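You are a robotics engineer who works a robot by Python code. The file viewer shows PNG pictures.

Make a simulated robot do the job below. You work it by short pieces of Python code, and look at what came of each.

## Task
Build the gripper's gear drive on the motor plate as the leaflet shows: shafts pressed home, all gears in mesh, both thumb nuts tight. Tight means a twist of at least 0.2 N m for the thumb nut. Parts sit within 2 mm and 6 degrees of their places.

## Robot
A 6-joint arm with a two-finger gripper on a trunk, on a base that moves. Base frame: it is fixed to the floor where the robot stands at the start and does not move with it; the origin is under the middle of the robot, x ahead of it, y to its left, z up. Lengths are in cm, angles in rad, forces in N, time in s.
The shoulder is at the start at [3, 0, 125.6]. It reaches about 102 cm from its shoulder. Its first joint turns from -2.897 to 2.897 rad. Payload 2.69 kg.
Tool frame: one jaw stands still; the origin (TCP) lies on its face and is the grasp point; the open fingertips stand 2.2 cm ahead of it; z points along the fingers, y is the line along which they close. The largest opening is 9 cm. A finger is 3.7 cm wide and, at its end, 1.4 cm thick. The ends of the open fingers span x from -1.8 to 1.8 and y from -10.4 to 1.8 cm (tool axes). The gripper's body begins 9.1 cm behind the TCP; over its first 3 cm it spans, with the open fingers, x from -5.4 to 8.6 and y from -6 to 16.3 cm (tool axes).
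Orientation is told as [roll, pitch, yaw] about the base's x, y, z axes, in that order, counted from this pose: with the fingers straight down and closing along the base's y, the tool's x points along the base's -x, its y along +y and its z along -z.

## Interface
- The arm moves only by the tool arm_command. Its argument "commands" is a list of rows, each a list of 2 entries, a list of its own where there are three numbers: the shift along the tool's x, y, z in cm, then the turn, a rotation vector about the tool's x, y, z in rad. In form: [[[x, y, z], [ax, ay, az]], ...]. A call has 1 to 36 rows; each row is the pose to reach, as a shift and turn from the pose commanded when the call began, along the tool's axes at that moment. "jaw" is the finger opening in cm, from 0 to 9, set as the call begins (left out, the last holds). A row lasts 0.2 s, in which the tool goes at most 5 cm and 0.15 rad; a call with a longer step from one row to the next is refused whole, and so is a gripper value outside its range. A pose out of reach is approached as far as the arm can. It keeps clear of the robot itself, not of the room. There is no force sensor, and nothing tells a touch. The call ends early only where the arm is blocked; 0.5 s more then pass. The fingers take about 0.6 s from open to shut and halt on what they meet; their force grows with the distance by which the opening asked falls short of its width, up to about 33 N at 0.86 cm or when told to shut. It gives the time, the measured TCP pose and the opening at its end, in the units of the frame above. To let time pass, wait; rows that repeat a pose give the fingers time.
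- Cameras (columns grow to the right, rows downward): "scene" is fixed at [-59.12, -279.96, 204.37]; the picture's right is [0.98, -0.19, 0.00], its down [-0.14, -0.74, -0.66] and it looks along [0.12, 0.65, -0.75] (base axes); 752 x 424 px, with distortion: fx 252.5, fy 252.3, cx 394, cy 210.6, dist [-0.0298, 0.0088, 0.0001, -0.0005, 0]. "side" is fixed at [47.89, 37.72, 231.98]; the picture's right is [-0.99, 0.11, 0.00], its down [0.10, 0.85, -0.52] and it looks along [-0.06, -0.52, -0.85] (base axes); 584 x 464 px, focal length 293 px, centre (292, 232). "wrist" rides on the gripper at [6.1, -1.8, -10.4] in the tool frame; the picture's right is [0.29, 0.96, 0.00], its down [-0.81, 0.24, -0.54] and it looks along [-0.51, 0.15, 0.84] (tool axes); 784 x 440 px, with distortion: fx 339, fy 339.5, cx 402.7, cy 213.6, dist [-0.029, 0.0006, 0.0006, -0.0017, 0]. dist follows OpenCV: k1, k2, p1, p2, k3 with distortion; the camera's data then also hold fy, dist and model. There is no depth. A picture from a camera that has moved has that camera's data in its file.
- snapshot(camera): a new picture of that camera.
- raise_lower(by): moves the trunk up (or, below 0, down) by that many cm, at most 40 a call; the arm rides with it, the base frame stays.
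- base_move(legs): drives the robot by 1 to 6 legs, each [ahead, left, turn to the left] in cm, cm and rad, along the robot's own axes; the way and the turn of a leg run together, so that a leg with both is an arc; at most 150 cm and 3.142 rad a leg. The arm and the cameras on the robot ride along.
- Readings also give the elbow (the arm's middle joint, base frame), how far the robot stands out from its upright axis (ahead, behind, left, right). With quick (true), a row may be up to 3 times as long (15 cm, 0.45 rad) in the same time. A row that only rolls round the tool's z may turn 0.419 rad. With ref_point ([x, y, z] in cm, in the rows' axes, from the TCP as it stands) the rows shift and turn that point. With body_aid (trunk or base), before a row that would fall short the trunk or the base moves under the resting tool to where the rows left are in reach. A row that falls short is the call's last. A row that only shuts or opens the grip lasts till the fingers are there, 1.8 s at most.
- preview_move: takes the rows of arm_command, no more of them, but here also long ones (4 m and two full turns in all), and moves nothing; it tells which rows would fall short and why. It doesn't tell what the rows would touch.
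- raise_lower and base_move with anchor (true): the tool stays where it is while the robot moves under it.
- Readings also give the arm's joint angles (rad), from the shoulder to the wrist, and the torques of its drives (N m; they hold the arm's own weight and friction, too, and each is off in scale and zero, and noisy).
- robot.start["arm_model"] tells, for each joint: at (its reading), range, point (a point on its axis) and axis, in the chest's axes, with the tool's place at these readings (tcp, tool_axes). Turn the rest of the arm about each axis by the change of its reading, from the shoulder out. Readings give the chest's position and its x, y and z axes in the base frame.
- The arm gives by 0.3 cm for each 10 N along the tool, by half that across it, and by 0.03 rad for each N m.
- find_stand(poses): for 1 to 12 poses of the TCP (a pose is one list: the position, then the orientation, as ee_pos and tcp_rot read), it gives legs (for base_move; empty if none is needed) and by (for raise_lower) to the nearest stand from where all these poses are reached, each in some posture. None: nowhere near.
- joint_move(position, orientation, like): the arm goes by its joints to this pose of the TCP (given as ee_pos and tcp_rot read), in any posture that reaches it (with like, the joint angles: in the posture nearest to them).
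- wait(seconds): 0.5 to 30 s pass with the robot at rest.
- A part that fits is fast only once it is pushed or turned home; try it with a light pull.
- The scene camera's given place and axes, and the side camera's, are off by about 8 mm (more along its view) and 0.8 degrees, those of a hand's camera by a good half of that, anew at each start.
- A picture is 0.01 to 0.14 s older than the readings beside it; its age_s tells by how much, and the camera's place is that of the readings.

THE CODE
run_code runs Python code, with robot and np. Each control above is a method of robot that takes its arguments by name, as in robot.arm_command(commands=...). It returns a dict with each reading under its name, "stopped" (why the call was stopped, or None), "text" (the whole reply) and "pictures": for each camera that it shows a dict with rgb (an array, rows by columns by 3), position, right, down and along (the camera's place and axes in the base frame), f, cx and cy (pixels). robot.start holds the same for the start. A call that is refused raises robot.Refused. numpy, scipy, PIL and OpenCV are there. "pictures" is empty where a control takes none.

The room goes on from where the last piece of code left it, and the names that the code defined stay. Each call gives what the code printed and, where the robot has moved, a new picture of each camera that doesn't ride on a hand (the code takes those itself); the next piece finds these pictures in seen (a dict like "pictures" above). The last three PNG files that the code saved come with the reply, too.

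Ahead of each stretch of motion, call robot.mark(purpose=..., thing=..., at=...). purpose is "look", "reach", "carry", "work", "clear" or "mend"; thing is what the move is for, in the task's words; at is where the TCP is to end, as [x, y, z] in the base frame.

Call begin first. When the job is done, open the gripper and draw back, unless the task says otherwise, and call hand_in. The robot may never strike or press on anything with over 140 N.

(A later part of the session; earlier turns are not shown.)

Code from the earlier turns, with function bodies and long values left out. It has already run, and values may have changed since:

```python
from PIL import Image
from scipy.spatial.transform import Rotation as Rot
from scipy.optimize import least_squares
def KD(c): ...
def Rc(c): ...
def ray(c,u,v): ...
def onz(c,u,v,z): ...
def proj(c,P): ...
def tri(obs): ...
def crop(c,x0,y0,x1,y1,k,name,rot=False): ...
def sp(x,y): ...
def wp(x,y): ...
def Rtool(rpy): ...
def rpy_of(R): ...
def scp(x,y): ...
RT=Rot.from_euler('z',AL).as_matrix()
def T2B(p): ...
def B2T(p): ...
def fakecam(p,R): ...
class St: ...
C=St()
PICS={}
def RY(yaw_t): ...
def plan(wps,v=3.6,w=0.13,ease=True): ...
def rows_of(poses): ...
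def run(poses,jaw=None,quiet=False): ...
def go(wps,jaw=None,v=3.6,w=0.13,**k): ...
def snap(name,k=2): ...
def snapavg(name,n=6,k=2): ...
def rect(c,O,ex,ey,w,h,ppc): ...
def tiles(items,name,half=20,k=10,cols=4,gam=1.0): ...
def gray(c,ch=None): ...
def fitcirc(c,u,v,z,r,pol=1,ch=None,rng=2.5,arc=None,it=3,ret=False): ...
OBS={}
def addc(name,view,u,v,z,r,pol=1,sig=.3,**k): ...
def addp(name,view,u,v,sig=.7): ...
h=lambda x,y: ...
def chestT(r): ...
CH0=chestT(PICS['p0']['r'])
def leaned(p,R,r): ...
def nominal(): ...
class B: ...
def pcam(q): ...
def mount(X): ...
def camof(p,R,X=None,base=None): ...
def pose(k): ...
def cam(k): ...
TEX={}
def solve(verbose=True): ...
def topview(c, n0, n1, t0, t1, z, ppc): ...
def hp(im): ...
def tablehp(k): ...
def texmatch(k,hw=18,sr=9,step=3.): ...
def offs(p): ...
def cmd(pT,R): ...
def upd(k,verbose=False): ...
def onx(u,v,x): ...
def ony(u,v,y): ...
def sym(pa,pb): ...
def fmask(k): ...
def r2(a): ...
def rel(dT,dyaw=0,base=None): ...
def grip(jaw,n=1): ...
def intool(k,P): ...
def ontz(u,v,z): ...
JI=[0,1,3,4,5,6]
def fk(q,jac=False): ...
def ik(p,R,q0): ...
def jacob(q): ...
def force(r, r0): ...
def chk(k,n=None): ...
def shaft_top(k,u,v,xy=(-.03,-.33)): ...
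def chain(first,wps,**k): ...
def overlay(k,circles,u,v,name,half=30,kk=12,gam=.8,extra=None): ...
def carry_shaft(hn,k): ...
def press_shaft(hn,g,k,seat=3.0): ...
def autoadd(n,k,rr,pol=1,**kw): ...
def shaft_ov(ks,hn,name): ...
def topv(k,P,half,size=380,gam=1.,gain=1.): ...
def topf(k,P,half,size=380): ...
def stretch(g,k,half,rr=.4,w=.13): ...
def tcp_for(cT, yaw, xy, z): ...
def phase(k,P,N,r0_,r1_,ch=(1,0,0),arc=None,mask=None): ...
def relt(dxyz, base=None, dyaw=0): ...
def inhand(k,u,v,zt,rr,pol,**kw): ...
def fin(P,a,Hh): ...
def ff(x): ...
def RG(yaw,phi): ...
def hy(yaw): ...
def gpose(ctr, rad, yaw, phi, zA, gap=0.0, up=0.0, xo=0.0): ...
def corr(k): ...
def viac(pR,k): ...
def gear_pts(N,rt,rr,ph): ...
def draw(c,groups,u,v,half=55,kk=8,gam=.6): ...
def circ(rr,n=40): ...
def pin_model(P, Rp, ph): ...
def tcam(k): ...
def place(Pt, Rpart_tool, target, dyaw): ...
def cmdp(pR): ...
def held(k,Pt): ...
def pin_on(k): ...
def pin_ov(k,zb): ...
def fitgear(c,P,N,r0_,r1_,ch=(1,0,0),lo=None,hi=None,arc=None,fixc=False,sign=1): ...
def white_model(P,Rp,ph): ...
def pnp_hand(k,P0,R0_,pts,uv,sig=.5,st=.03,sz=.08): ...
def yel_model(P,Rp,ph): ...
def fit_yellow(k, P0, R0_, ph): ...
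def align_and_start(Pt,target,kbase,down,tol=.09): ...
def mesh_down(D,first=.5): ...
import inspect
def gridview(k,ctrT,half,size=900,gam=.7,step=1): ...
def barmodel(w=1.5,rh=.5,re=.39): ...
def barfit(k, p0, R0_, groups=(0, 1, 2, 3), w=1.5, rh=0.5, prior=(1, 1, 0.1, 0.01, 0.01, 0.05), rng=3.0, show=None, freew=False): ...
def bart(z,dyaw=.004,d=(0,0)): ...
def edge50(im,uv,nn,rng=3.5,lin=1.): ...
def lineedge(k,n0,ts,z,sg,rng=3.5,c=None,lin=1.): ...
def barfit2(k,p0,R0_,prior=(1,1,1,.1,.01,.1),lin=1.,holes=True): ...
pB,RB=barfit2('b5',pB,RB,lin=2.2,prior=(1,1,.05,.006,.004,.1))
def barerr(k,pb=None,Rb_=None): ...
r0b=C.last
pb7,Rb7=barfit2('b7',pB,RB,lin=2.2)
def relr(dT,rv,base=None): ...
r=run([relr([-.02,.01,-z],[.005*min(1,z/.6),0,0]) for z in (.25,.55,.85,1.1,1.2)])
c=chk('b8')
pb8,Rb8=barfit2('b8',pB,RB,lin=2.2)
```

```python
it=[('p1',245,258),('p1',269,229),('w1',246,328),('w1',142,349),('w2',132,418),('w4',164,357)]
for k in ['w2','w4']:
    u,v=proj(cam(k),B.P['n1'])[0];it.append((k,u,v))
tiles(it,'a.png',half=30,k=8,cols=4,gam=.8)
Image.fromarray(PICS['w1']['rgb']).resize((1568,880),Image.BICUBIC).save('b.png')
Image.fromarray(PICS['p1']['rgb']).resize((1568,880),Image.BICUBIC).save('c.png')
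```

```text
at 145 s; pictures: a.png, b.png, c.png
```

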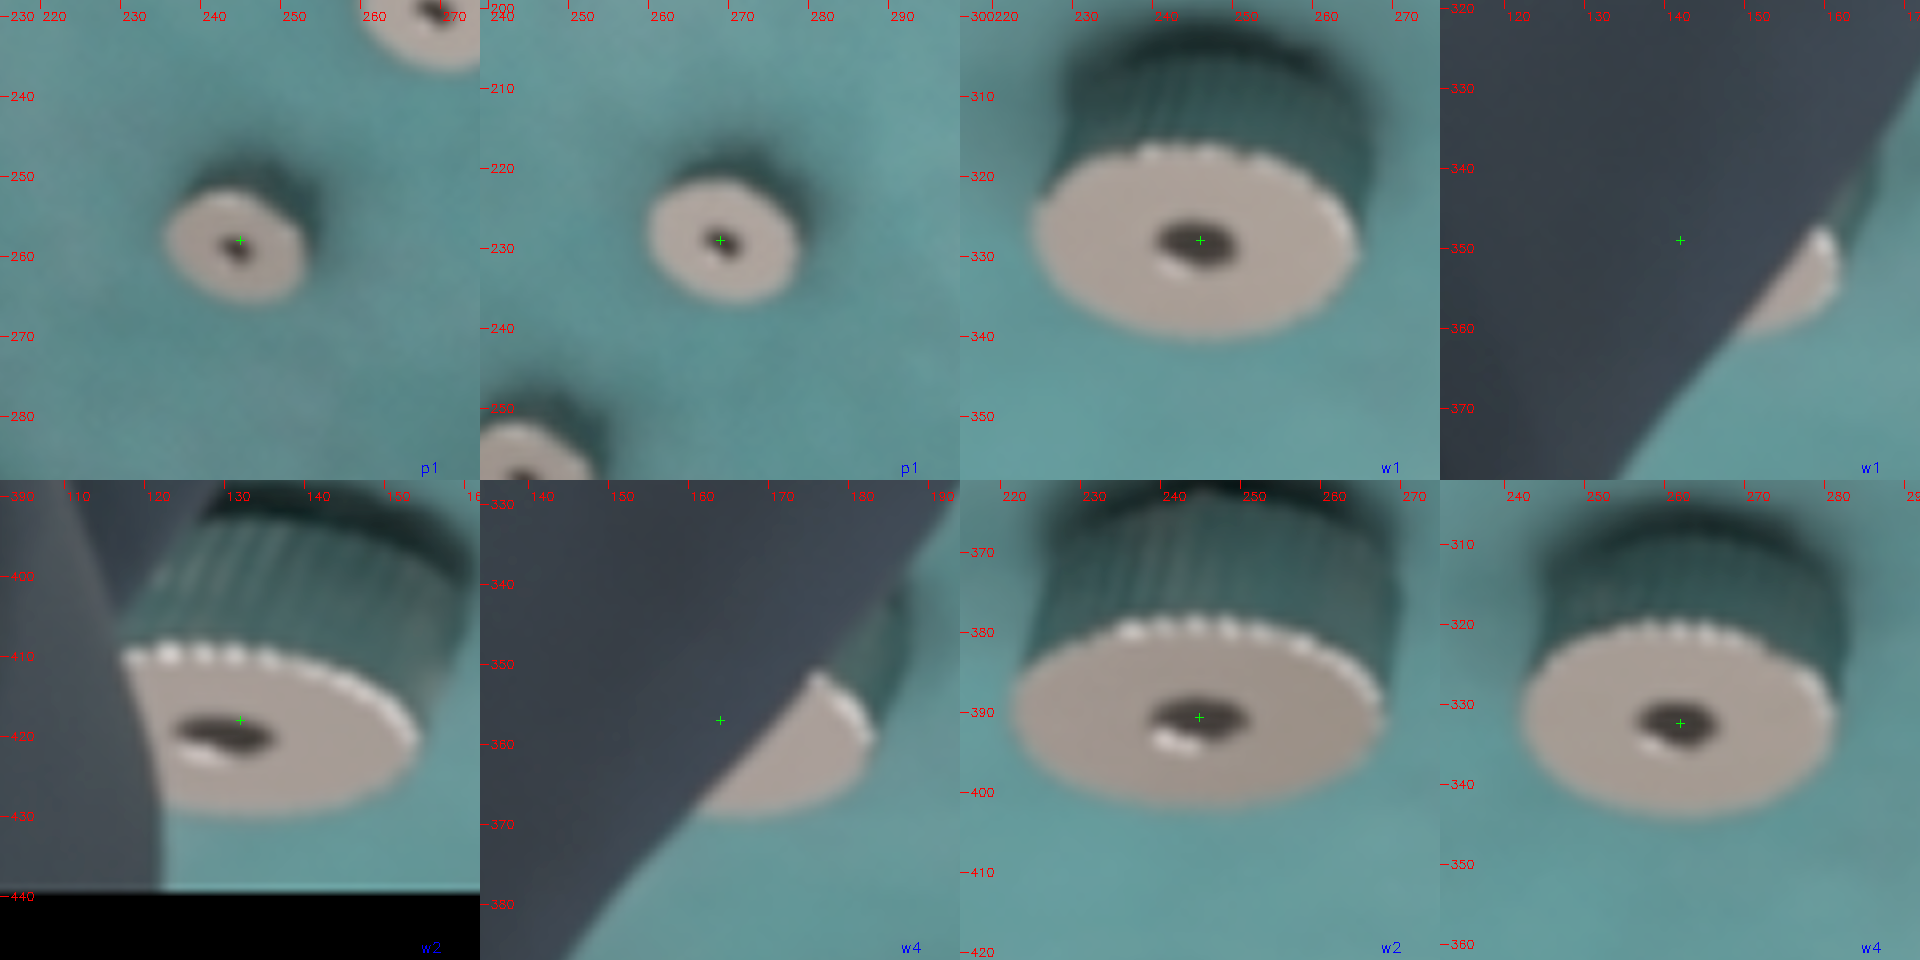

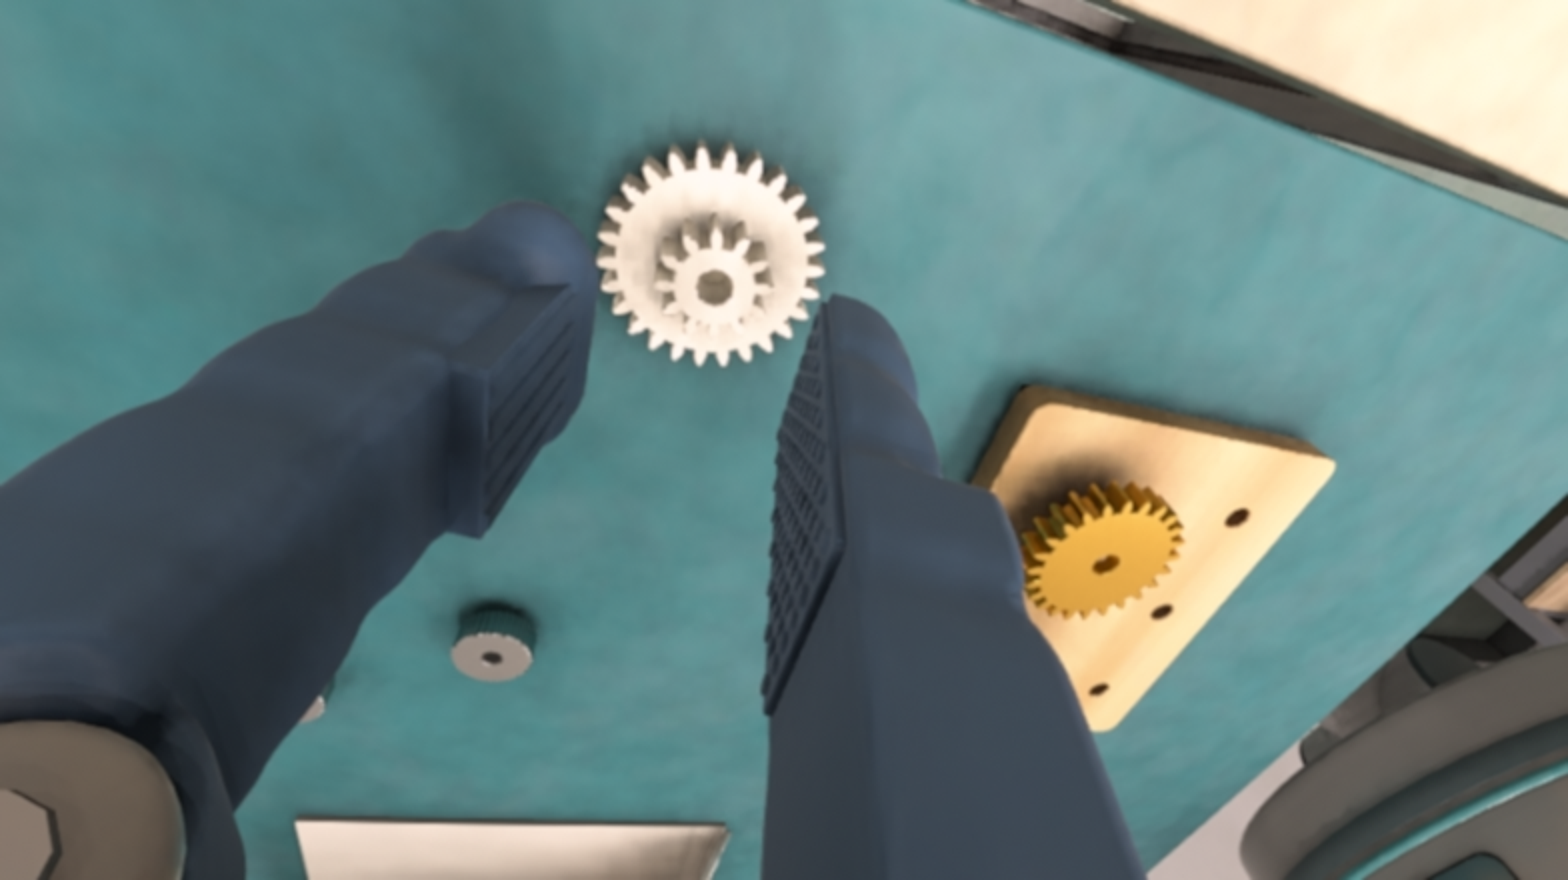

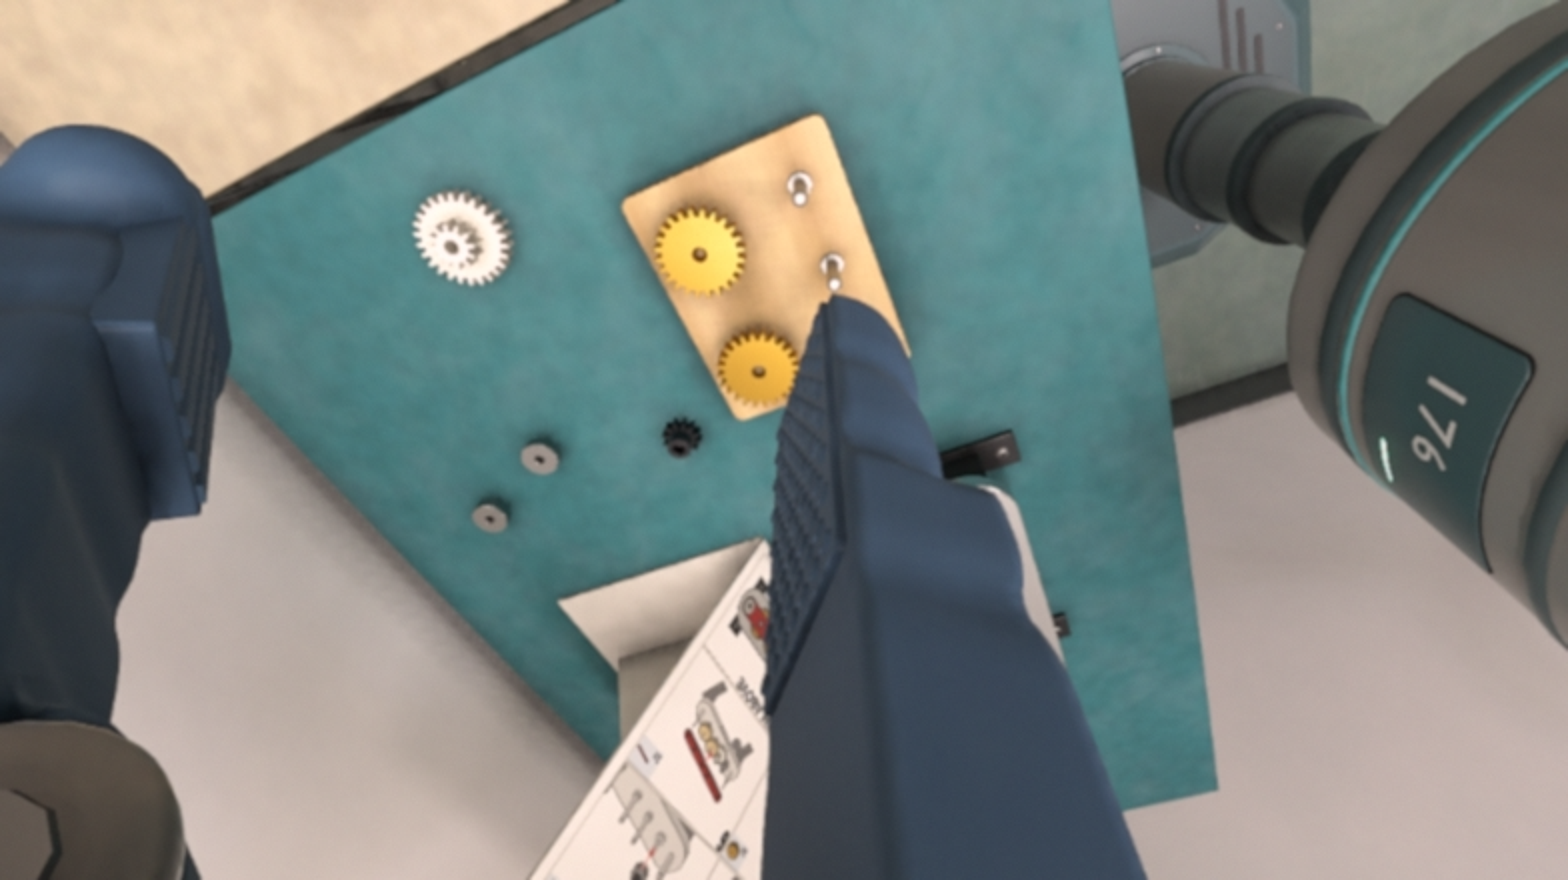

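```python
addp('n2','w2',129.6,420.2,.7);solve(False);print(B2T(B.P['n2']),B2T(onz(cam('w2'),129.6,420.2,86.52)),B2T(onz(cam('p1'),244.4,259,86.52)))
N1=B.P['n1'].copy();N2=onz(cam('w2'),129.6,420.2,86.52)
pc,Rch=chestT(C.last)
def ikw(pR,q0,dz=0):
    p=Rch.T@(pR[0]-pc-[0,0,dz]);R=Rch.T@pR[1];q=ik(p,R,q0);a,b=fk(q);return q,np.linalg.norm(a-p)
q0=np.array(C.last['joint angles']);ph=np.radians(10)
for dz in (0,-10,-15,-20):
    print('trunk',dz)
    for nm,N,yw in [('n1',N1,90),('n1',N1,135),('n2',N2,90),('n2',N2,110)]:
        for up in (0,10):
            q,e=ikw(gpose(N,1.32,np.radians(yw),ph,1.05,up=up),q0,dz);print('  ',nm,yw,up,q[JI],round(e,2))
    for nm in ('pR','pL'):
        q=q0.copy();Q=[]
        for yw in list(np.arange(90,171,10))+list(np.arange(170,-171,-10)):
            q,e=ikw(gpose(np.r_[B.P[nm][:2],96.5],1.32,np.radians(yw),ph,1.05),q,dz);Q.append(q[JI])
        Q=np.array(Q[9:]);print('  ',nm,'min',Q.min(0),'max',Q.max(0),'max step',abs(np.diff(Q,axis=0)).max(0))
s=robot.snapshot(camera='side')['pictures']['side'];crop(s,190,170,380,400,7,'a.png')
s=robot.snapshot(camera='scene')['pictures']['scene'];crop(s,385,0,505,120,10,'b.png')
```

```text
mount [-0.145  0.241  0.459] +- [0.02 0.02 0.04] rot [ 4.172 -2.473 -5.58 ] +- [0.307 0.269 0.388] off [-0.16  -0.258  0.06 ] table 85.136 prior rms [0.878 0.624 0.832 0.512 1.042 0.682]
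px rms hand 0.2229530517062698 tex 0.1205491366890925 206 bad [(('s2', 'p17'), array([1. , 0.4]))]
[ 84.095 -35.794  86.564] [ 84.15  -35.687  86.52 ] [ 84.107 -35.778  86.52 ]
trunk 0
   n1 90 0 [ 0.193  1.298  0.992 -0.036  1.022 -1.748] 0.0
   n1 90 10 [ 0.193  1.12   1.077 -0.034  1.116 -1.752] 0.0
   n1 135 0 [ 0.165  1.264  1.072 -0.176  0.914 -2.411] 0.0
   n1 135 10 [ 0.165  1.085  1.152 -0.164  1.011 -2.432] 0.0
   n2 90 0 [ 0.133  1.619  0.29  -0.021  1.405 -1.704] 0.0
   n2 90 10 [ 0.134  1.357  0.57  -0.021  1.387 -1.704] 0.0
   n2 110 0 [ 0.12   1.565  0.403 -0.078  1.329 -2.021] 0.0
   n2 110 10 [ 0.121  1.337  0.612 -0.078  1.348 -2.023] 0.0
   pR min [-0.048  0.589  2.194 -0.537 -0.266 -2.41 ] max [0.107 0.647 2.374 2.443 0.474 0.547] max step [0.015 0.005 0.016 0.5   0.035 0.314]
   pL min [-0.523  0.626  2.064 -0.667  0.089 -2.2  ] max [-0.383  0.693  2.252  0.689  0.556  3.852] max step [0.013 0.006 0.016 0.369 0.039 0.553]
trunk -10
   n1 90 0 [ 0.193  1.12   1.077 -0.034  1.116 -1.752] 0.0
   n1 90 10 [ 0.194  0.98   1.074 -0.032  1.258 -1.757] 0.0
   n1 135 0 [ 0.165  1.085  1.152 -0.164  1.011 -2.432] 0.0
   n1 135 10 [ 0.166  0.943  1.149 -0.152  1.155 -2.458] 0.0
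   n2 90 0 [ 0.134  1.357  0.57  -0.021  1.387 -1.704] 0.0
   n2 90 10 [ 0.134  1.231  0.563 -0.021  1.521 -1.708] 0.0
   n2 110 0 [ 0.121  1.337  0.612 -0.078  1.348 -2.023] 0.0
   n2 110 10 [ 0.121  1.209  0.606 -0.076  1.481 -2.034] 0.0
   pR min [-0.047  0.317  2.191 -0.38   0.278 -2.651] max [0.108 0.414 2.372 0.396 0.71  3.334] max step [0.015 0.008 0.016 0.119 0.037 0.3  ]
   pL min [-0.523  0.381  2.062 -0.342  0.334 -2.298] max [-0.382  0.48   2.25   0.353  0.771  3.706] max step [0.013 0.009 0.016 0.099 0.038 0.279]
trunk -15
   n1 90 0 [ 0.194  1.045  1.086 -0.033  1.181 -1.754] 0.0
   n1 90 10 [ 0.194  0.927  1.04  -0.032  1.345 -1.76 ] 0.0
   n1 135 0 [ 0.166  1.01   1.16  -0.158  1.078 -2.445] 0.0
   n1 135 10 [ 0.166  0.888  1.117 -0.147  1.241 -2.473] 0.0
   n2 90 0 [ 0.134  1.283  0.588 -0.021  1.442 -1.706] 0.0
   n2 90 10 [ 0.135  1.205  0.481 -0.021  1.627 -1.71 ] 0.0
   n2 110 0 [ 0.121  1.263  0.63  -0.077  1.404 -2.027] 0.0
   n2 110 10 [ 0.121  1.179  0.535 -0.076  1.582 -2.041] 0.0
   pR min [-0.047  0.198  2.163 -0.297  0.427 -2.719] max [0.108 0.313 2.341 0.308 0.839 3.247] max step [0.015 0.01  0.015 0.079 0.036 0.258]
   pL min [-0.523  0.275  2.036 -0.279  0.47  -2.332] max [-0.382  0.388  2.221  0.288  0.89   3.658] max step [0.013 0.01  0.016 0.072 0.037 0.249]
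trunk -20
   n1 90 0 [ 0.194  0.98   1.074 -0.032  1.258 -1.757] 0.0
   n1 90 10 [ 0.194  0.886  0.982 -0.031  1.444 -1.764] 0.0
   n1 135 0 [ 0.166  0.943  1.149 -0.152  1.155 -2.458] 0.0
   n1 135 10 [ 0.166  0.844  1.063 -0.143  1.338 -2.488] 0.0
   n2 90 0 [ 0.134  1.231  0.563 -0.021  1.521 -1.708] 0.0
   n2 90 10 [ 0.135  1.276  0.202 -0.022  1.834 -1.715] 0.04
   n2 110 0 [ 0.121  1.209  0.606 -0.076  1.481 -2.034] 0.0
   n2 110 10 [ 0.122  1.198  0.363 -0.077  1.735 -2.053] 0.0
   pR min [-0.046  0.097  2.118 -0.247  0.578 -2.768] max [0.109 0.224 2.292 0.258 0.972 3.187] max step [0.015 0.011 0.015 0.06  0.034 0.236]
   pL min [-0.522  0.183  1.992 -0.24   0.608 -2.361] max [-0.381  0.308  2.175  0.248  1.013  3.619] max step [0.013 0.011 0.016 0.057 0.035 0.232]
at 145 s; pictures: a.png, b.png
```

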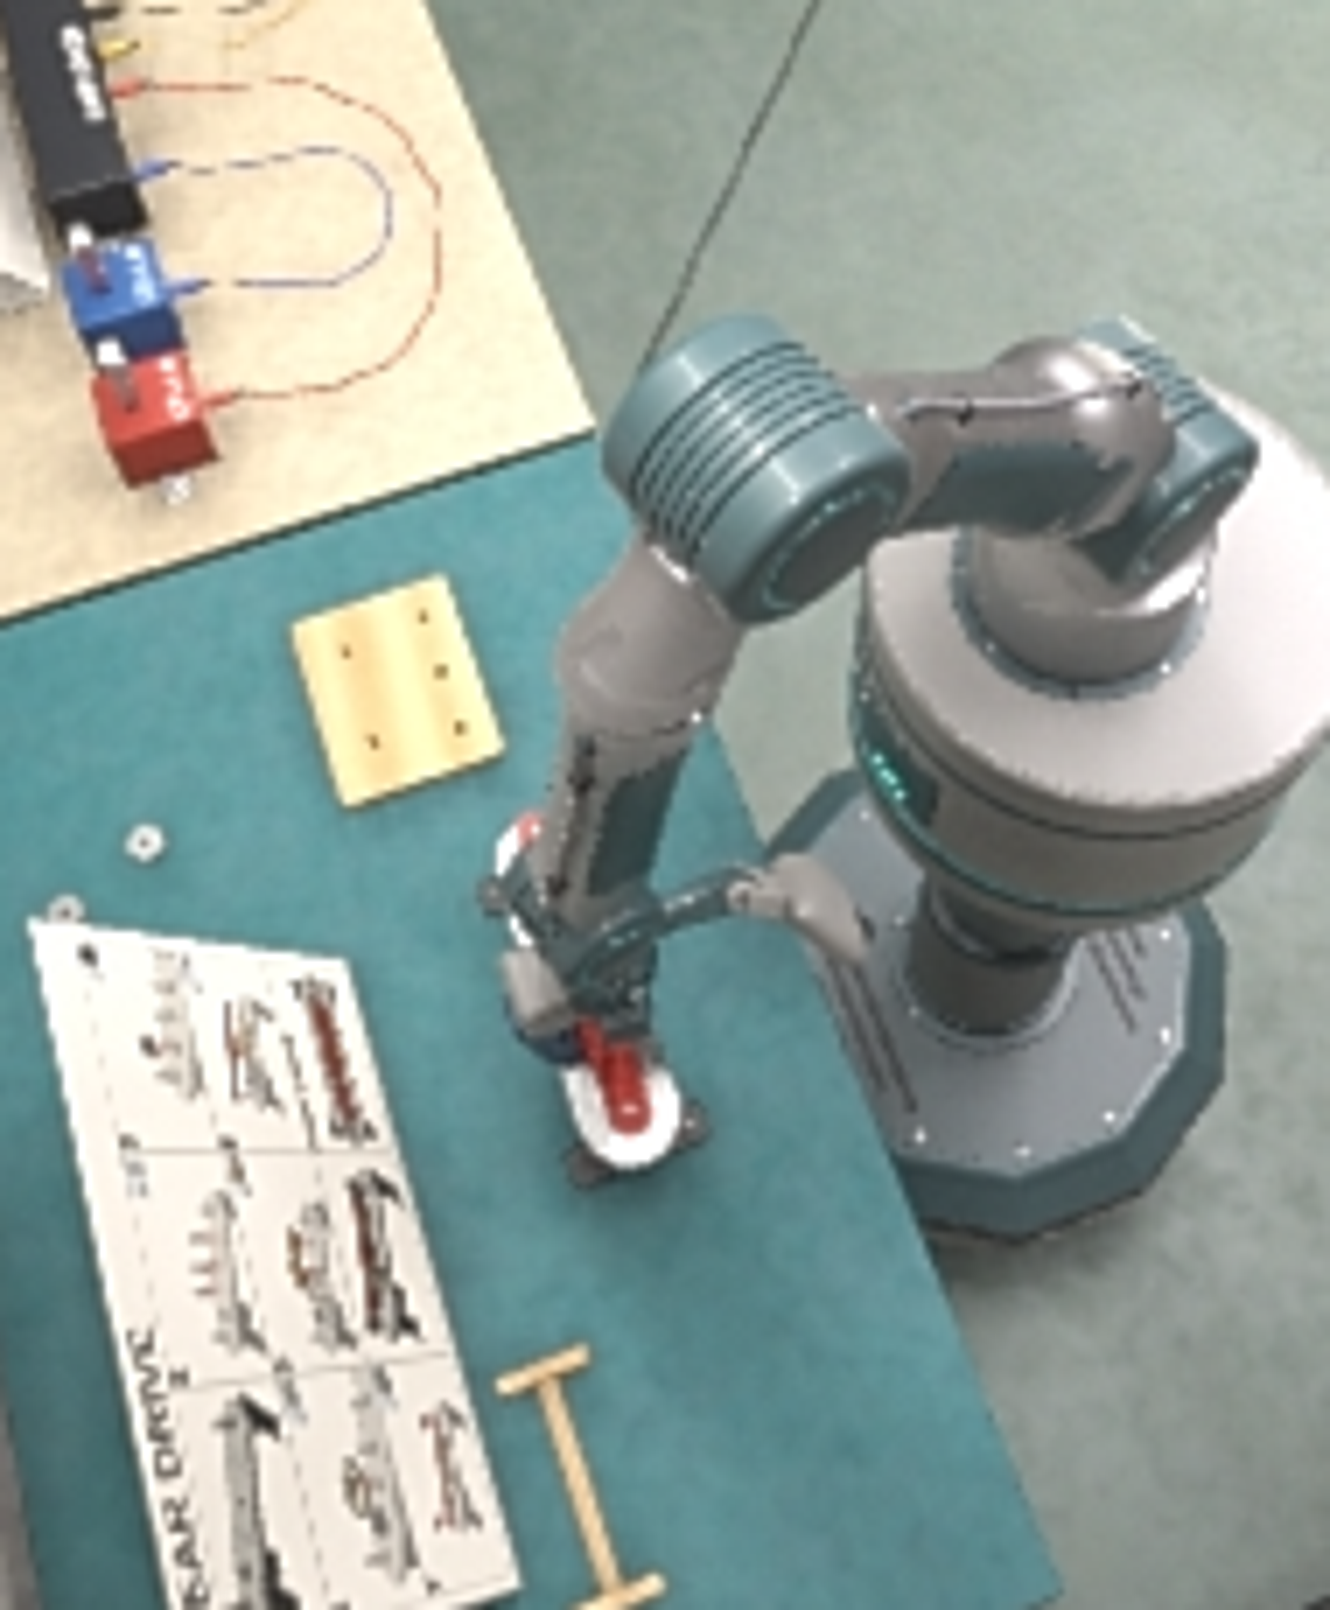

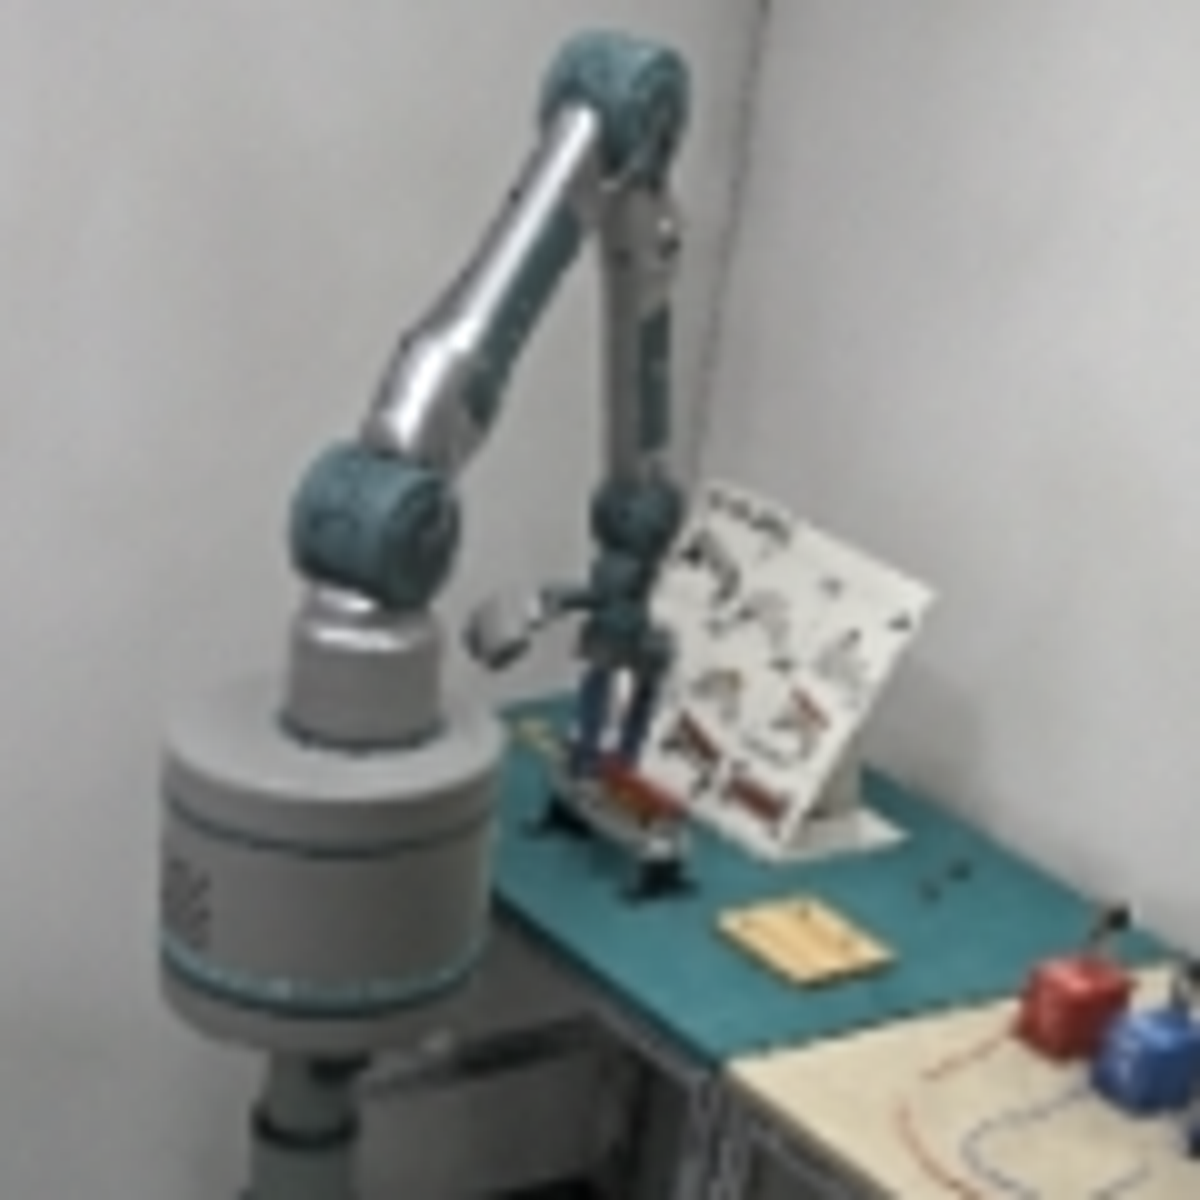

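```python
ss=robot.snapshot(camera='side')['pictures']['side'];sc=robot.snapshot(camera='scene')['pictures']['scene']
p,R=pose('b8')
for a,b in [((865,955),(468,645)),((800,860),(490,595)),((835,960),(490,668))]:
    P,e=tri([(ss,190+a[0]/7-.5,170+a[1]/7-.5),(sc,385+b[0]/10-.5,b[1]/10-.5)]);print(R.T@(P-p),e)
# check with the leaflet's top right corner and the TCP
P,e=tri([(ss,190+30/7-.5,170+918/7-.5),(sc,385+936/10-.5,597/10-.5)]);print('leaflet corner',B2T(P),e)
P,e=tri([(ss,190+625/7-.5,170+1108/7-.5),(sc,385+565/10-.5,758/10-.5)]);print('pL',B2T(P),e)
print(proj(ss,B.P['pL'])[0],(190+628/7-.5,170+1108/7-.5))
```

```text
[ -4.78   15.828 -10.725] [array([-0.1, -0. ]), array([-0.,  0.])]
[ -0.424  14.95  -16.729] [array([3.6, 0.7]), array([1.5, 0. ])]
[-3.626 13.879 -8.653] [array([-1. , -0.2]), array([-0.4, -0. ])]
leaflet corner [ 80.463 -25.978 110.822] [array([1. , 0.3]), array([ 0.4, -0.1])]
pL [49.329 -7.026 92.508] [array([1.6, 0.4]), array([ 0.7, -0. ])]
[278.781 329.124] (279.2142857142857, 327.7857142857143)
at 145 s; pictures: none, as the robot has not moved
```

```python
PH=np.radians(9);YP=np.radians(100);RN=1.32
robot.mark(purpose="clear",thing="red bar",at=(C.p+[0,0,5]).tolist())
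first=[relt([0,0,0]),relt([0,.12,-.03]),relt([0,.3,-.4]),relt([0,.35,-1.8]),relt([0,.35,-3.6])]
r=run(first,jaw=3.8)
robot.mark(purpose="reach",thing="thumb nut",at=gpose(N1,RN,YP,PH,1.0)[0].tolist())
hv=cmdp(gpose(N1,RN,YP,PH,1.0,gap=.4,up=6));top=(hv[0]+[0,0,15],hv[1])
w1=(T2B([50,-18,102.5]),RG(np.radians(92),np.radians(3.5)));w2=(T2B([60,-33,106.5]),RG(np.radians(97),np.radians(7)))
r=go([w1,w2,top],v=4.2)
z0=r['chest position'][2]
r=robot.raise_lower(by=-15);print(r['text']);C.last=r;C.p=C.p+[0,0,-15]
def tdz(r): return -15. if r['chest position'][2]<118 else 0.
def leaned(p,R,r):
    pc,Rch=chestT(r);D=Rch@CH0[1].T
    return pc+D@(p-CH0[0]-[0,0,tdz(r)]),D@R
print('meas-cmd',B2T(np.array(r['ee_pos'])-C.p))
c=snapavg('n1',k=2);upd('n1')
```

```text
t=147.1 T-pos [ 48.522 -12.698  98.59 ] meas-cmd [-0.137 -0.129 -0.057] rot [-0.002 -0.002  0.002] jaw 3.79 stopped None
   q [-0.325, 0.585, 0.0, 2.257, 0.044, 0.342, -1.297] tau [-0.18, -12.56, -1.7, -4.92, -0.05, 0.29, -0.02] chest z 125.55
t=150.6 T-pos [ 75.961 -39.151 108.39 ] meas-cmd [-0.046  0.182 -0.048] rot [-0.    -0.     0.001] jaw 3.79 stopped None
   q [0.183, 0.92, 0.0, 1.155, -0.056, 1.208, -1.908] tau [0.07, -20.36, -1.19, -8.5, -0.12, 0.38, -0.01] chest z 125.58
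time_s: 153.0
ee_pos: [83.1, -19.92, 93.53]
tcp_rot: [0.154, -0.003, 1.984]
gripper_width: 3.79
joint angles: [0.183, 0.922, 0.0, 1.154, -0.056, 1.208, -1.908]
joint torques: [-0.02, -20.09, -1.44, -9.07, -0.06, 0.27, -0.03]
elbow: [51.23, -20.35, 131.89]
trunk travel left (down, up): [-17.5, 36.5]
robot x, y, heading: [13.56, -22.92, 0.233]
stands out: [76.8, 27.0, 27.0, 27.0]
chest position: [14.26, -22.76, 110.58]
chest axes: [[0.9723, 0.2337, -0.0039], [-0.2337, 0.9723, 0.0007], [0.004, 0.0003, 1.0]]
meas-cmd [-0.062  0.155  0.092]
Traceback (most recent call last):
  File "code107", line 16, in <module>
    c=snapavg('n1',k=2);upd('n1')
                        ~~~^^^^^^
  File "code16", line 12, in upd
    texmatch(k);solve(verbose);p,R=pose(k);print('pose',k,B2T(p),'tilt',B2T(Rot.from_matrix(R@RY(np.pi/2).T).as_rotvec()))
    ~~~~~~~~^^^
  File "code15", line 20, in texmatch
    H,M,res=tablehp(k);c=cam(k);n=0;sh=[]
            ~~~~~~~^^^
  File "code15", line 8, in tablehp
    X,Y=np.meshgrid(np.arange((T1_-T0_)*PPC)/PPC+T0_,np.arange((N1-N0)*PPC)/PPC+N0)
                                                     ~~~~~~~~~^^^^^^^^^^^^^
ValueError: The truth value of an array with more than one element is ambiguous. Use a.any() or a.all()
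at 153 s; pictures: scene, side, n1.png
```

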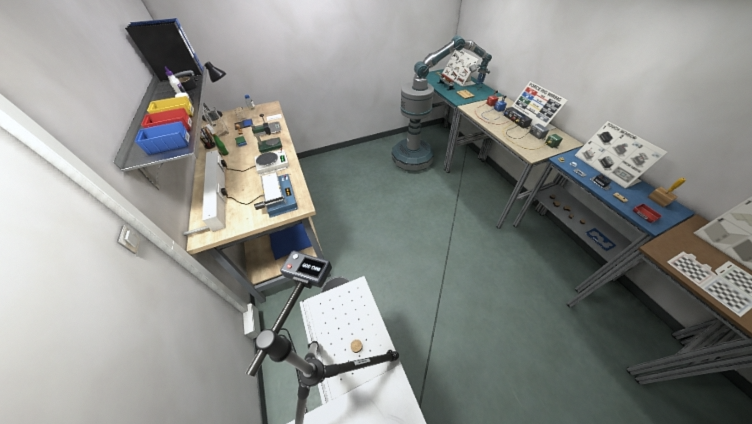

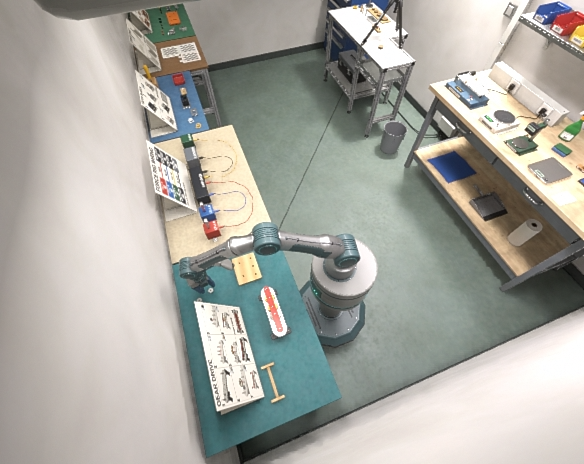

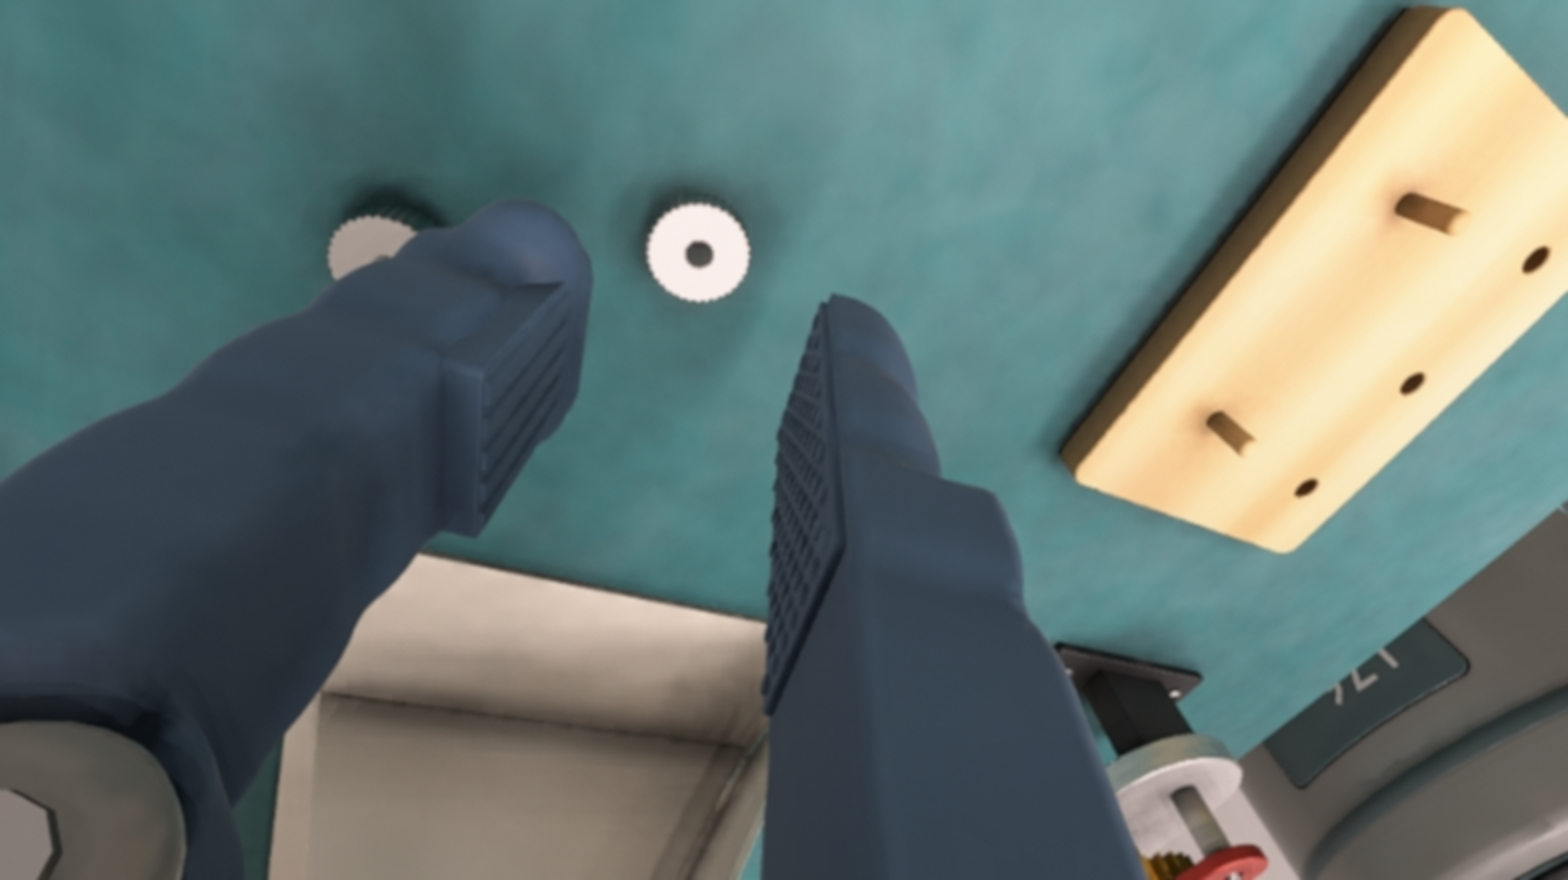

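```python
NUT1=N1.copy();NUT2=N2.copy();N1=94
print(max(int(k[1:].split('_')[0]) for k in TEX))
upd('n1')
print(proj(cam('n1'),B.P['n1'])[0])
addc('n1','n1',349.3,126.3,86.52,1.32,-1,rng=2.5)
addc('n2','n1',188,128,86.52,1.32,-1,rng=3,arc=(150,290),sig=.7)
solve(False);print(B2T(B.P['n1']),B2T(B.P['n2']),{k:np.round(v,1) for k,v in B.err.items() if k[0] in('n1','n2')})
print(B2T(pose('n1')[0]-C.p))
Image.fromarray(np.hstack([topv('n1',B.P['n1'],2.2,600),topv('n1',B.P['n2'],2.2,600)])).save('a.png')
```

```text
88
n1 matches 14 [-0.025  0.116]
mount [-0.144  0.238  0.459] +- [0.02 0.02 0.04] rot [ 4.198 -2.462 -5.58 ] +- [0.302 0.267 0.383] off [-0.163 -0.258  0.062] table 85.136 prior rms [0.874 0.624 0.83  0.511 1.04  0.685]
px rms hand 0.22383637988868701 tex 0.12137429229909458 206 bad [(('s2', 'p17'), array([1. , 0.4]))]
pose n1 [ 75.993 -39.248  93.561] tilt [-0.011  0.156  0.172]
[349.51  127.063]
n1 n1 [349.04  126.863   1.296   0.145]
n2 n1 [180.513 123.374   0.975   0.713]
mount [-0.144  0.238  0.459] +- [0.02 0.02 0.04] rot [ 4.202 -2.467 -5.582] +- [0.301 0.267 0.383] off [-0.163 -0.258  0.062] table 85.136 prior rms [0.874 0.624 0.83  0.511 1.04  0.685]
px rms hand 1.0596317291825632 tex 0.12163402538919854 206 bad [(('n2', 'n1'), array([12.2, 11.3])), (('s2', 'p17'), array([1. , 0.4]))]
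[ 77.448 -38.993  86.511] [ 84.11  -35.788  86.556] {('n1', 'p1'): array([-0.1,  0.1]), ('n1', 'p4'): array([ 0.1, -0. ]), ('n1', 'w1'): array([-0.2, -0. ]), ('n1', 'n1'): array([0.1, 0.1]), ('n2', 'p1'): array([-0.1,  0.1]), ('n2', 'w2'): array([ 0.1, -0.2]), ('n2', 'n1'): array([12.2, 11.3])}
[-0.02   0.09   0.119]
at 153 s; pictures: a.png
```

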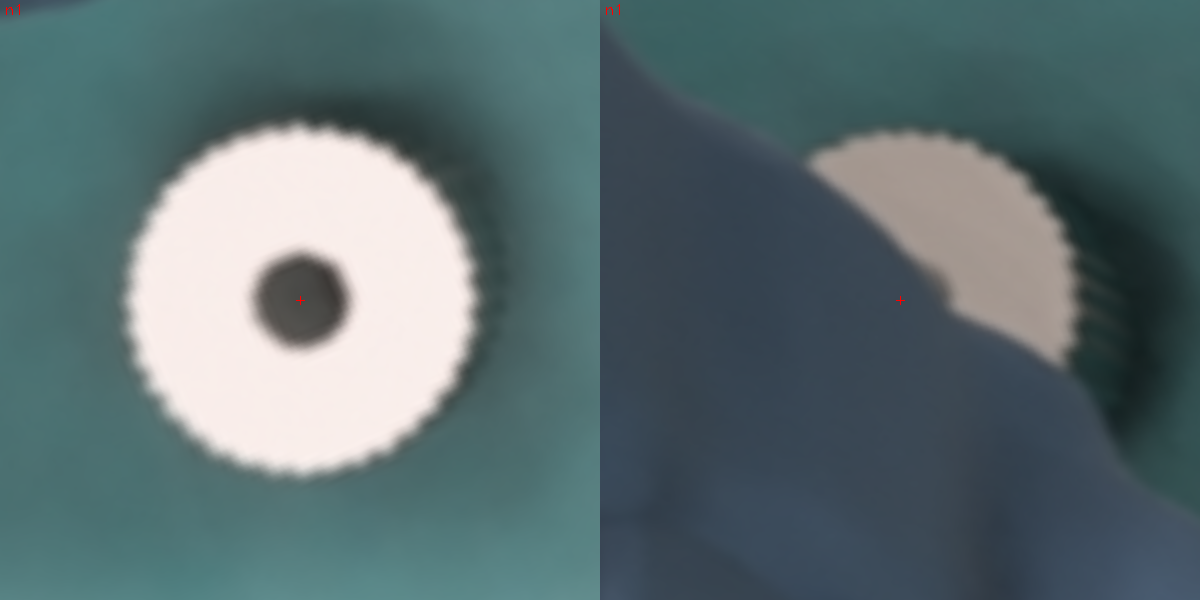

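```python
del OBS['n2']['n1'];solve(False);RN=1.30
NUT1=B.P['n1'].copy()
g=[viac(gpose(NUT1,RN,YP,PH,1.0,gap=ga,up=u_),'n1') for ga,u_ in [(.4,2.6),(.3,.9),(.1,.06)]]
r0=C.last
r=go(g,v=1.8);print('F',force(r,r0))
c=snapavg('n2',k=2);upd('n2')
print('edge top in tool',intool('n2',NUT1+hy(YP)*RN),'tip z',held('n2',np.array([0,.07,2.2]))[2]-B.zt,proj(cam('n2'),NUT1)[0])
```

```text
mount [-0.144  0.238  0.459] +- [0.02 0.02 0.04] rot [ 4.2   -2.467 -5.582] +- [0.301 0.267 0.383] off [-0.163 -0.258  0.062] table 85.136 prior rms [0.874 0.624 0.83  0.511 1.04  0.685]
px rms hand 0.22329771675578247 tex 0.12158763555351015 206 bad [(('s2', 'p17'), array([1. , 0.4]))]
t=154.3 T-pos [ 76.332 -39.232  87.49 ] meas-cmd [0.021 0.054 0.063] rot [ 0.003 -0.002 -0.003] jaw 3.79 stopped None
   q [0.182, 1.011, 0.0, 1.148, -0.058, 1.124, -1.901] tau [0.0, -20.75, -1.34, -8.64, -0.03, 0.34, -0.09] chest z 110.57
F [ 0.652 -0.162 -0.662]
n2 matches 11 [-0.095  0.107]
mount [-0.145  0.235  0.457] +- [0.02 0.02 0.04] rot [ 4.272 -2.445 -5.657] +- [0.296 0.265 0.378] off [-0.164 -0.258  0.064] table 85.139 prior rms [0.872 0.623 0.831 0.511 1.033 0.709]
px rms hand 0.22430658503894274 tex 0.121836951447726 206 bad [(('s2', 'p17'), array([1.1, 0.4]))]
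pose n2 [ 76.396 -39.18   87.494] tilt [-0.011  0.156  0.172]
edge top in tool [0.001 0.075 1.008] tip z 0.19252277550030783 [364.502 190.226]
at 154 s; pictures: scene, side, n2.png
```

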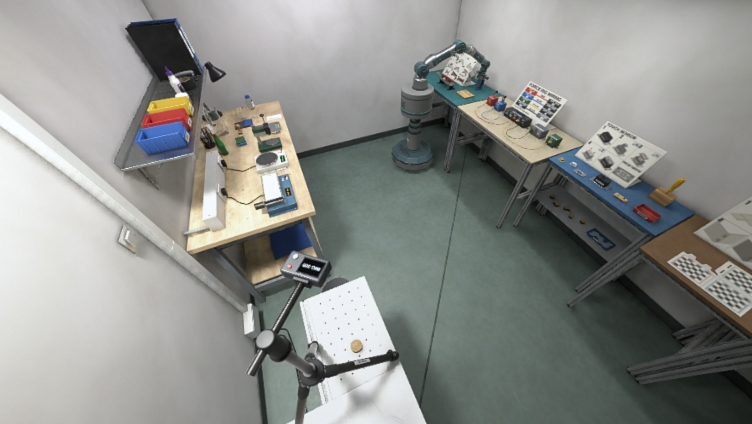

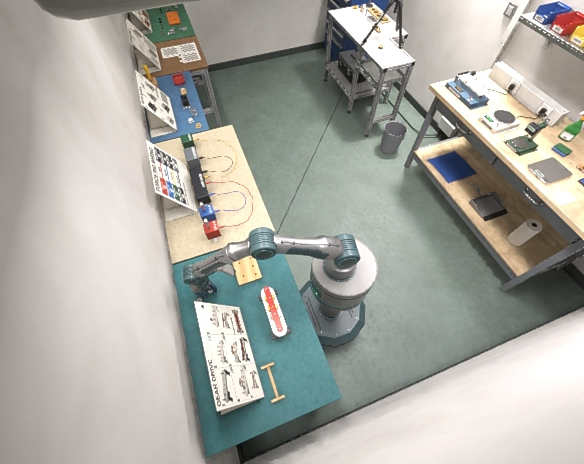

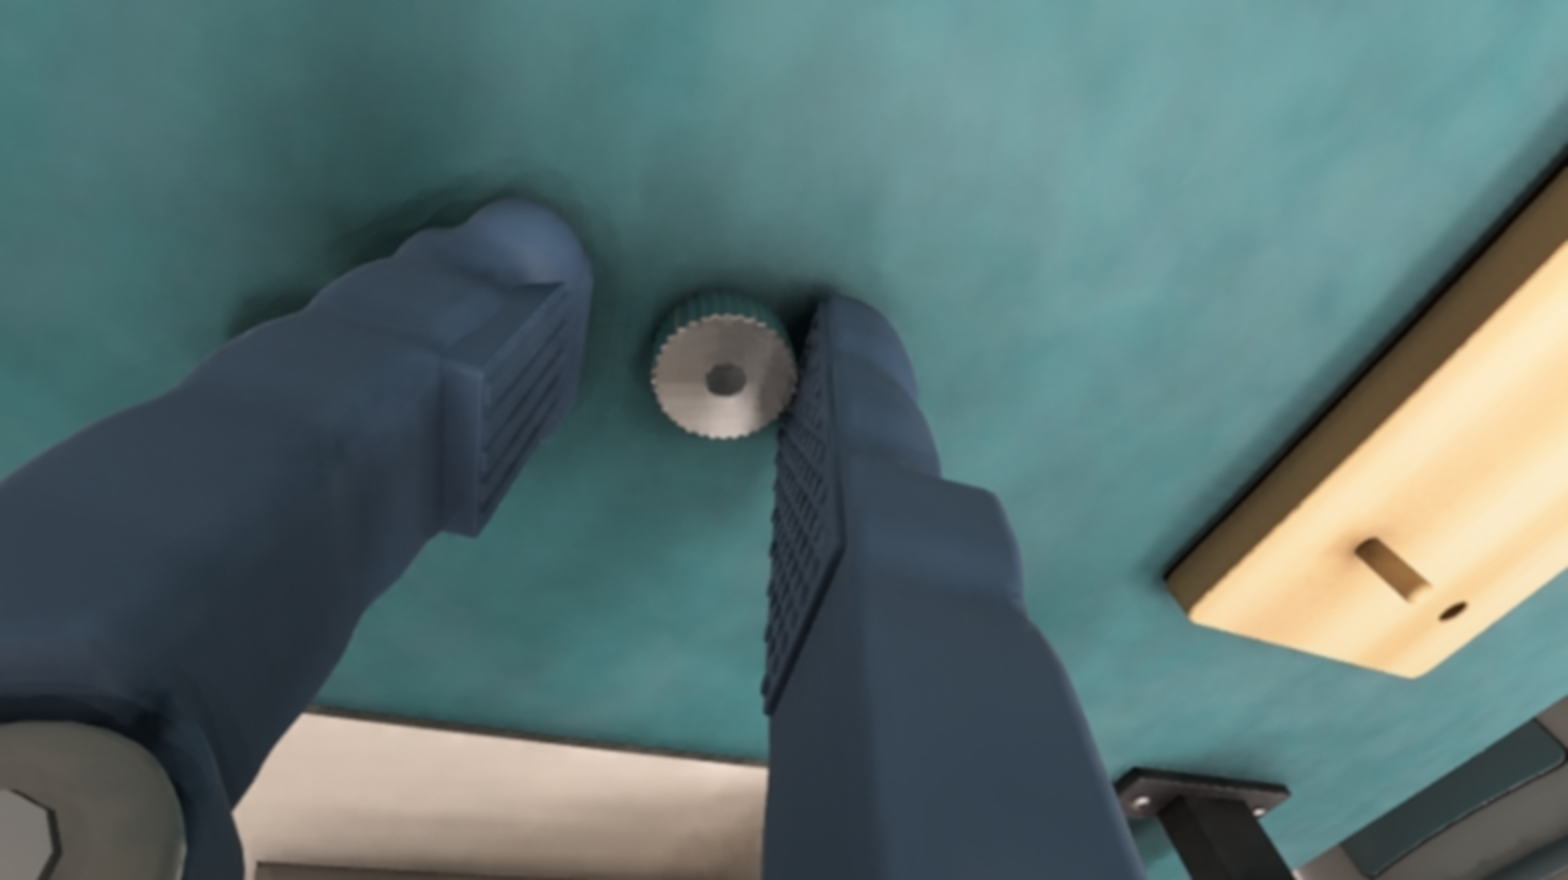

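```python
r0=C.last
r=grip(2.0,2);print('F',force(r,r0))
c=chk('n3')
def nutfit(k,P0,R0_,prior=(1,1,.15,.05,.05),arc=None,show=None,r0_=1.285,bore=True,g=None):
    # pose of the nut's top face in the tool frame from its rim and bore
    c=tcam(k);im=PICS[k]['f32'];a=np.arange(90)*2*np.pi/90;U=np.c_[np.cos(a),np.sin(a),0*a]
    x=np.zeros(6);rad=np.r_[np.full(90,r0_),np.full(30,.35)];UU=np.vstack([U,U[::3]]);G=np.r_[np.zeros(90),np.ones(30)]
    def W(x,dr=0): return P0+R0_@x[:3]+(UU*(rad+G*x[5]+dr)[:,None])@(R0_@Rot.from_rotvec([x[3],x[4],0]).as_matrix()).T
    rng=5.
    for it in range(5):
        uv=proj(c,W(x));nn=proj(c,W(x,.02))-uv;nn/=np.linalg.norm(nn,axis=1)[:,None]
        e,ct=edge50(im,uv,nn,rng,1.6);ok=~np.isnan(e)&(ct>.03)&((G==0)|bore);E=uv+np.nan_to_num(e)[:,None]*nn
        def res(x): return np.r_[(((proj(c,W(x))-E)*nn).sum(1))[ok]/.5,x[:5]/np.array(prior),x[5]/.05]
        so=least_squares(res,x,loss='soft_l1');x=so.x;rng=max(2.5,rng*.75)
    P=P0+R0_@x[:3];R=R0_@Rot.from_rotvec([x[3],x[4],0]).as_matrix()
    print(k,'nutfit',np.round(x,3),'n',ok.sum(),'res',round(float(np.median(abs(so.fun[:-6])))*.5,2),'P',P)
    if show:
        u,v=proj(c,P)[0];cc=dict(c);cc['rgb']=PICS[k]['rgb'];bot=P+(U[::3]*1.3+[0,0,-1.38])@R.T
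        Image.fromarray(draw(cc,[(W(x)[::2],(255,0,0),2),(bot,(0,255,0),2)],u,v,half=65,kk=7,gam=.7)).save(show)
    return P,R
p,R=pose('n2');Pn0,Rn0=nutfit('n2',R.T@(NUT1-p),R.T@RT,prior=(1,1,1,.2,.2))
Pn,Rn=nutfit('n3',Pn0,Rn0,prior=(1,1,1,.2,.2),show='a.png')
```

```text
t=155.3 T-pos [ 76.291 -39.233  87.49 ] meas-cmd [-0.02   0.053  0.063] rot [ 0.005  0.    -0.003] jaw 2.48 stopped None
   q [0.183, 1.011, 0.0, 1.148, -0.058, 1.127, -1.902] tau [0.44, -20.58, -1.46, -8.88, 0.01, 0.44, -0.14] chest z 110.57
F [ 0.17   0.388 -0.13 ]
n3 matches 11 [-0.012  0.097]
mount [-0.144  0.231  0.456] +- [0.02 0.02 0.04] rot [ 4.329 -2.42  -5.644] +- [0.292 0.264 0.375] off [-0.164 -0.258  0.064] table 85.141 prior rms [0.867 0.62  0.829 0.51  1.028 0.706]
px rms hand 0.22470589333934232 tex 0.12188905479663958 207 bad [(('s2', 'p17'), array([1.1, 0.4]))]
pose n3 [ 76.352 -39.191  87.5  ] tilt [-0.009  0.157  0.172]
n2 nutfit [ 0.052  0.055 -0.114  0.007 -0.009  0.011] n 120 res 0.3 P [-0.047 -1.289  0.911]
n3 nutfit [-0.095  0.008 -0.022  0.023 -0.012  0.017] n 118 res 0.37 P [-0.071 -1.201  0.948]
at 155 s; pictures: scene, side, a.png
```

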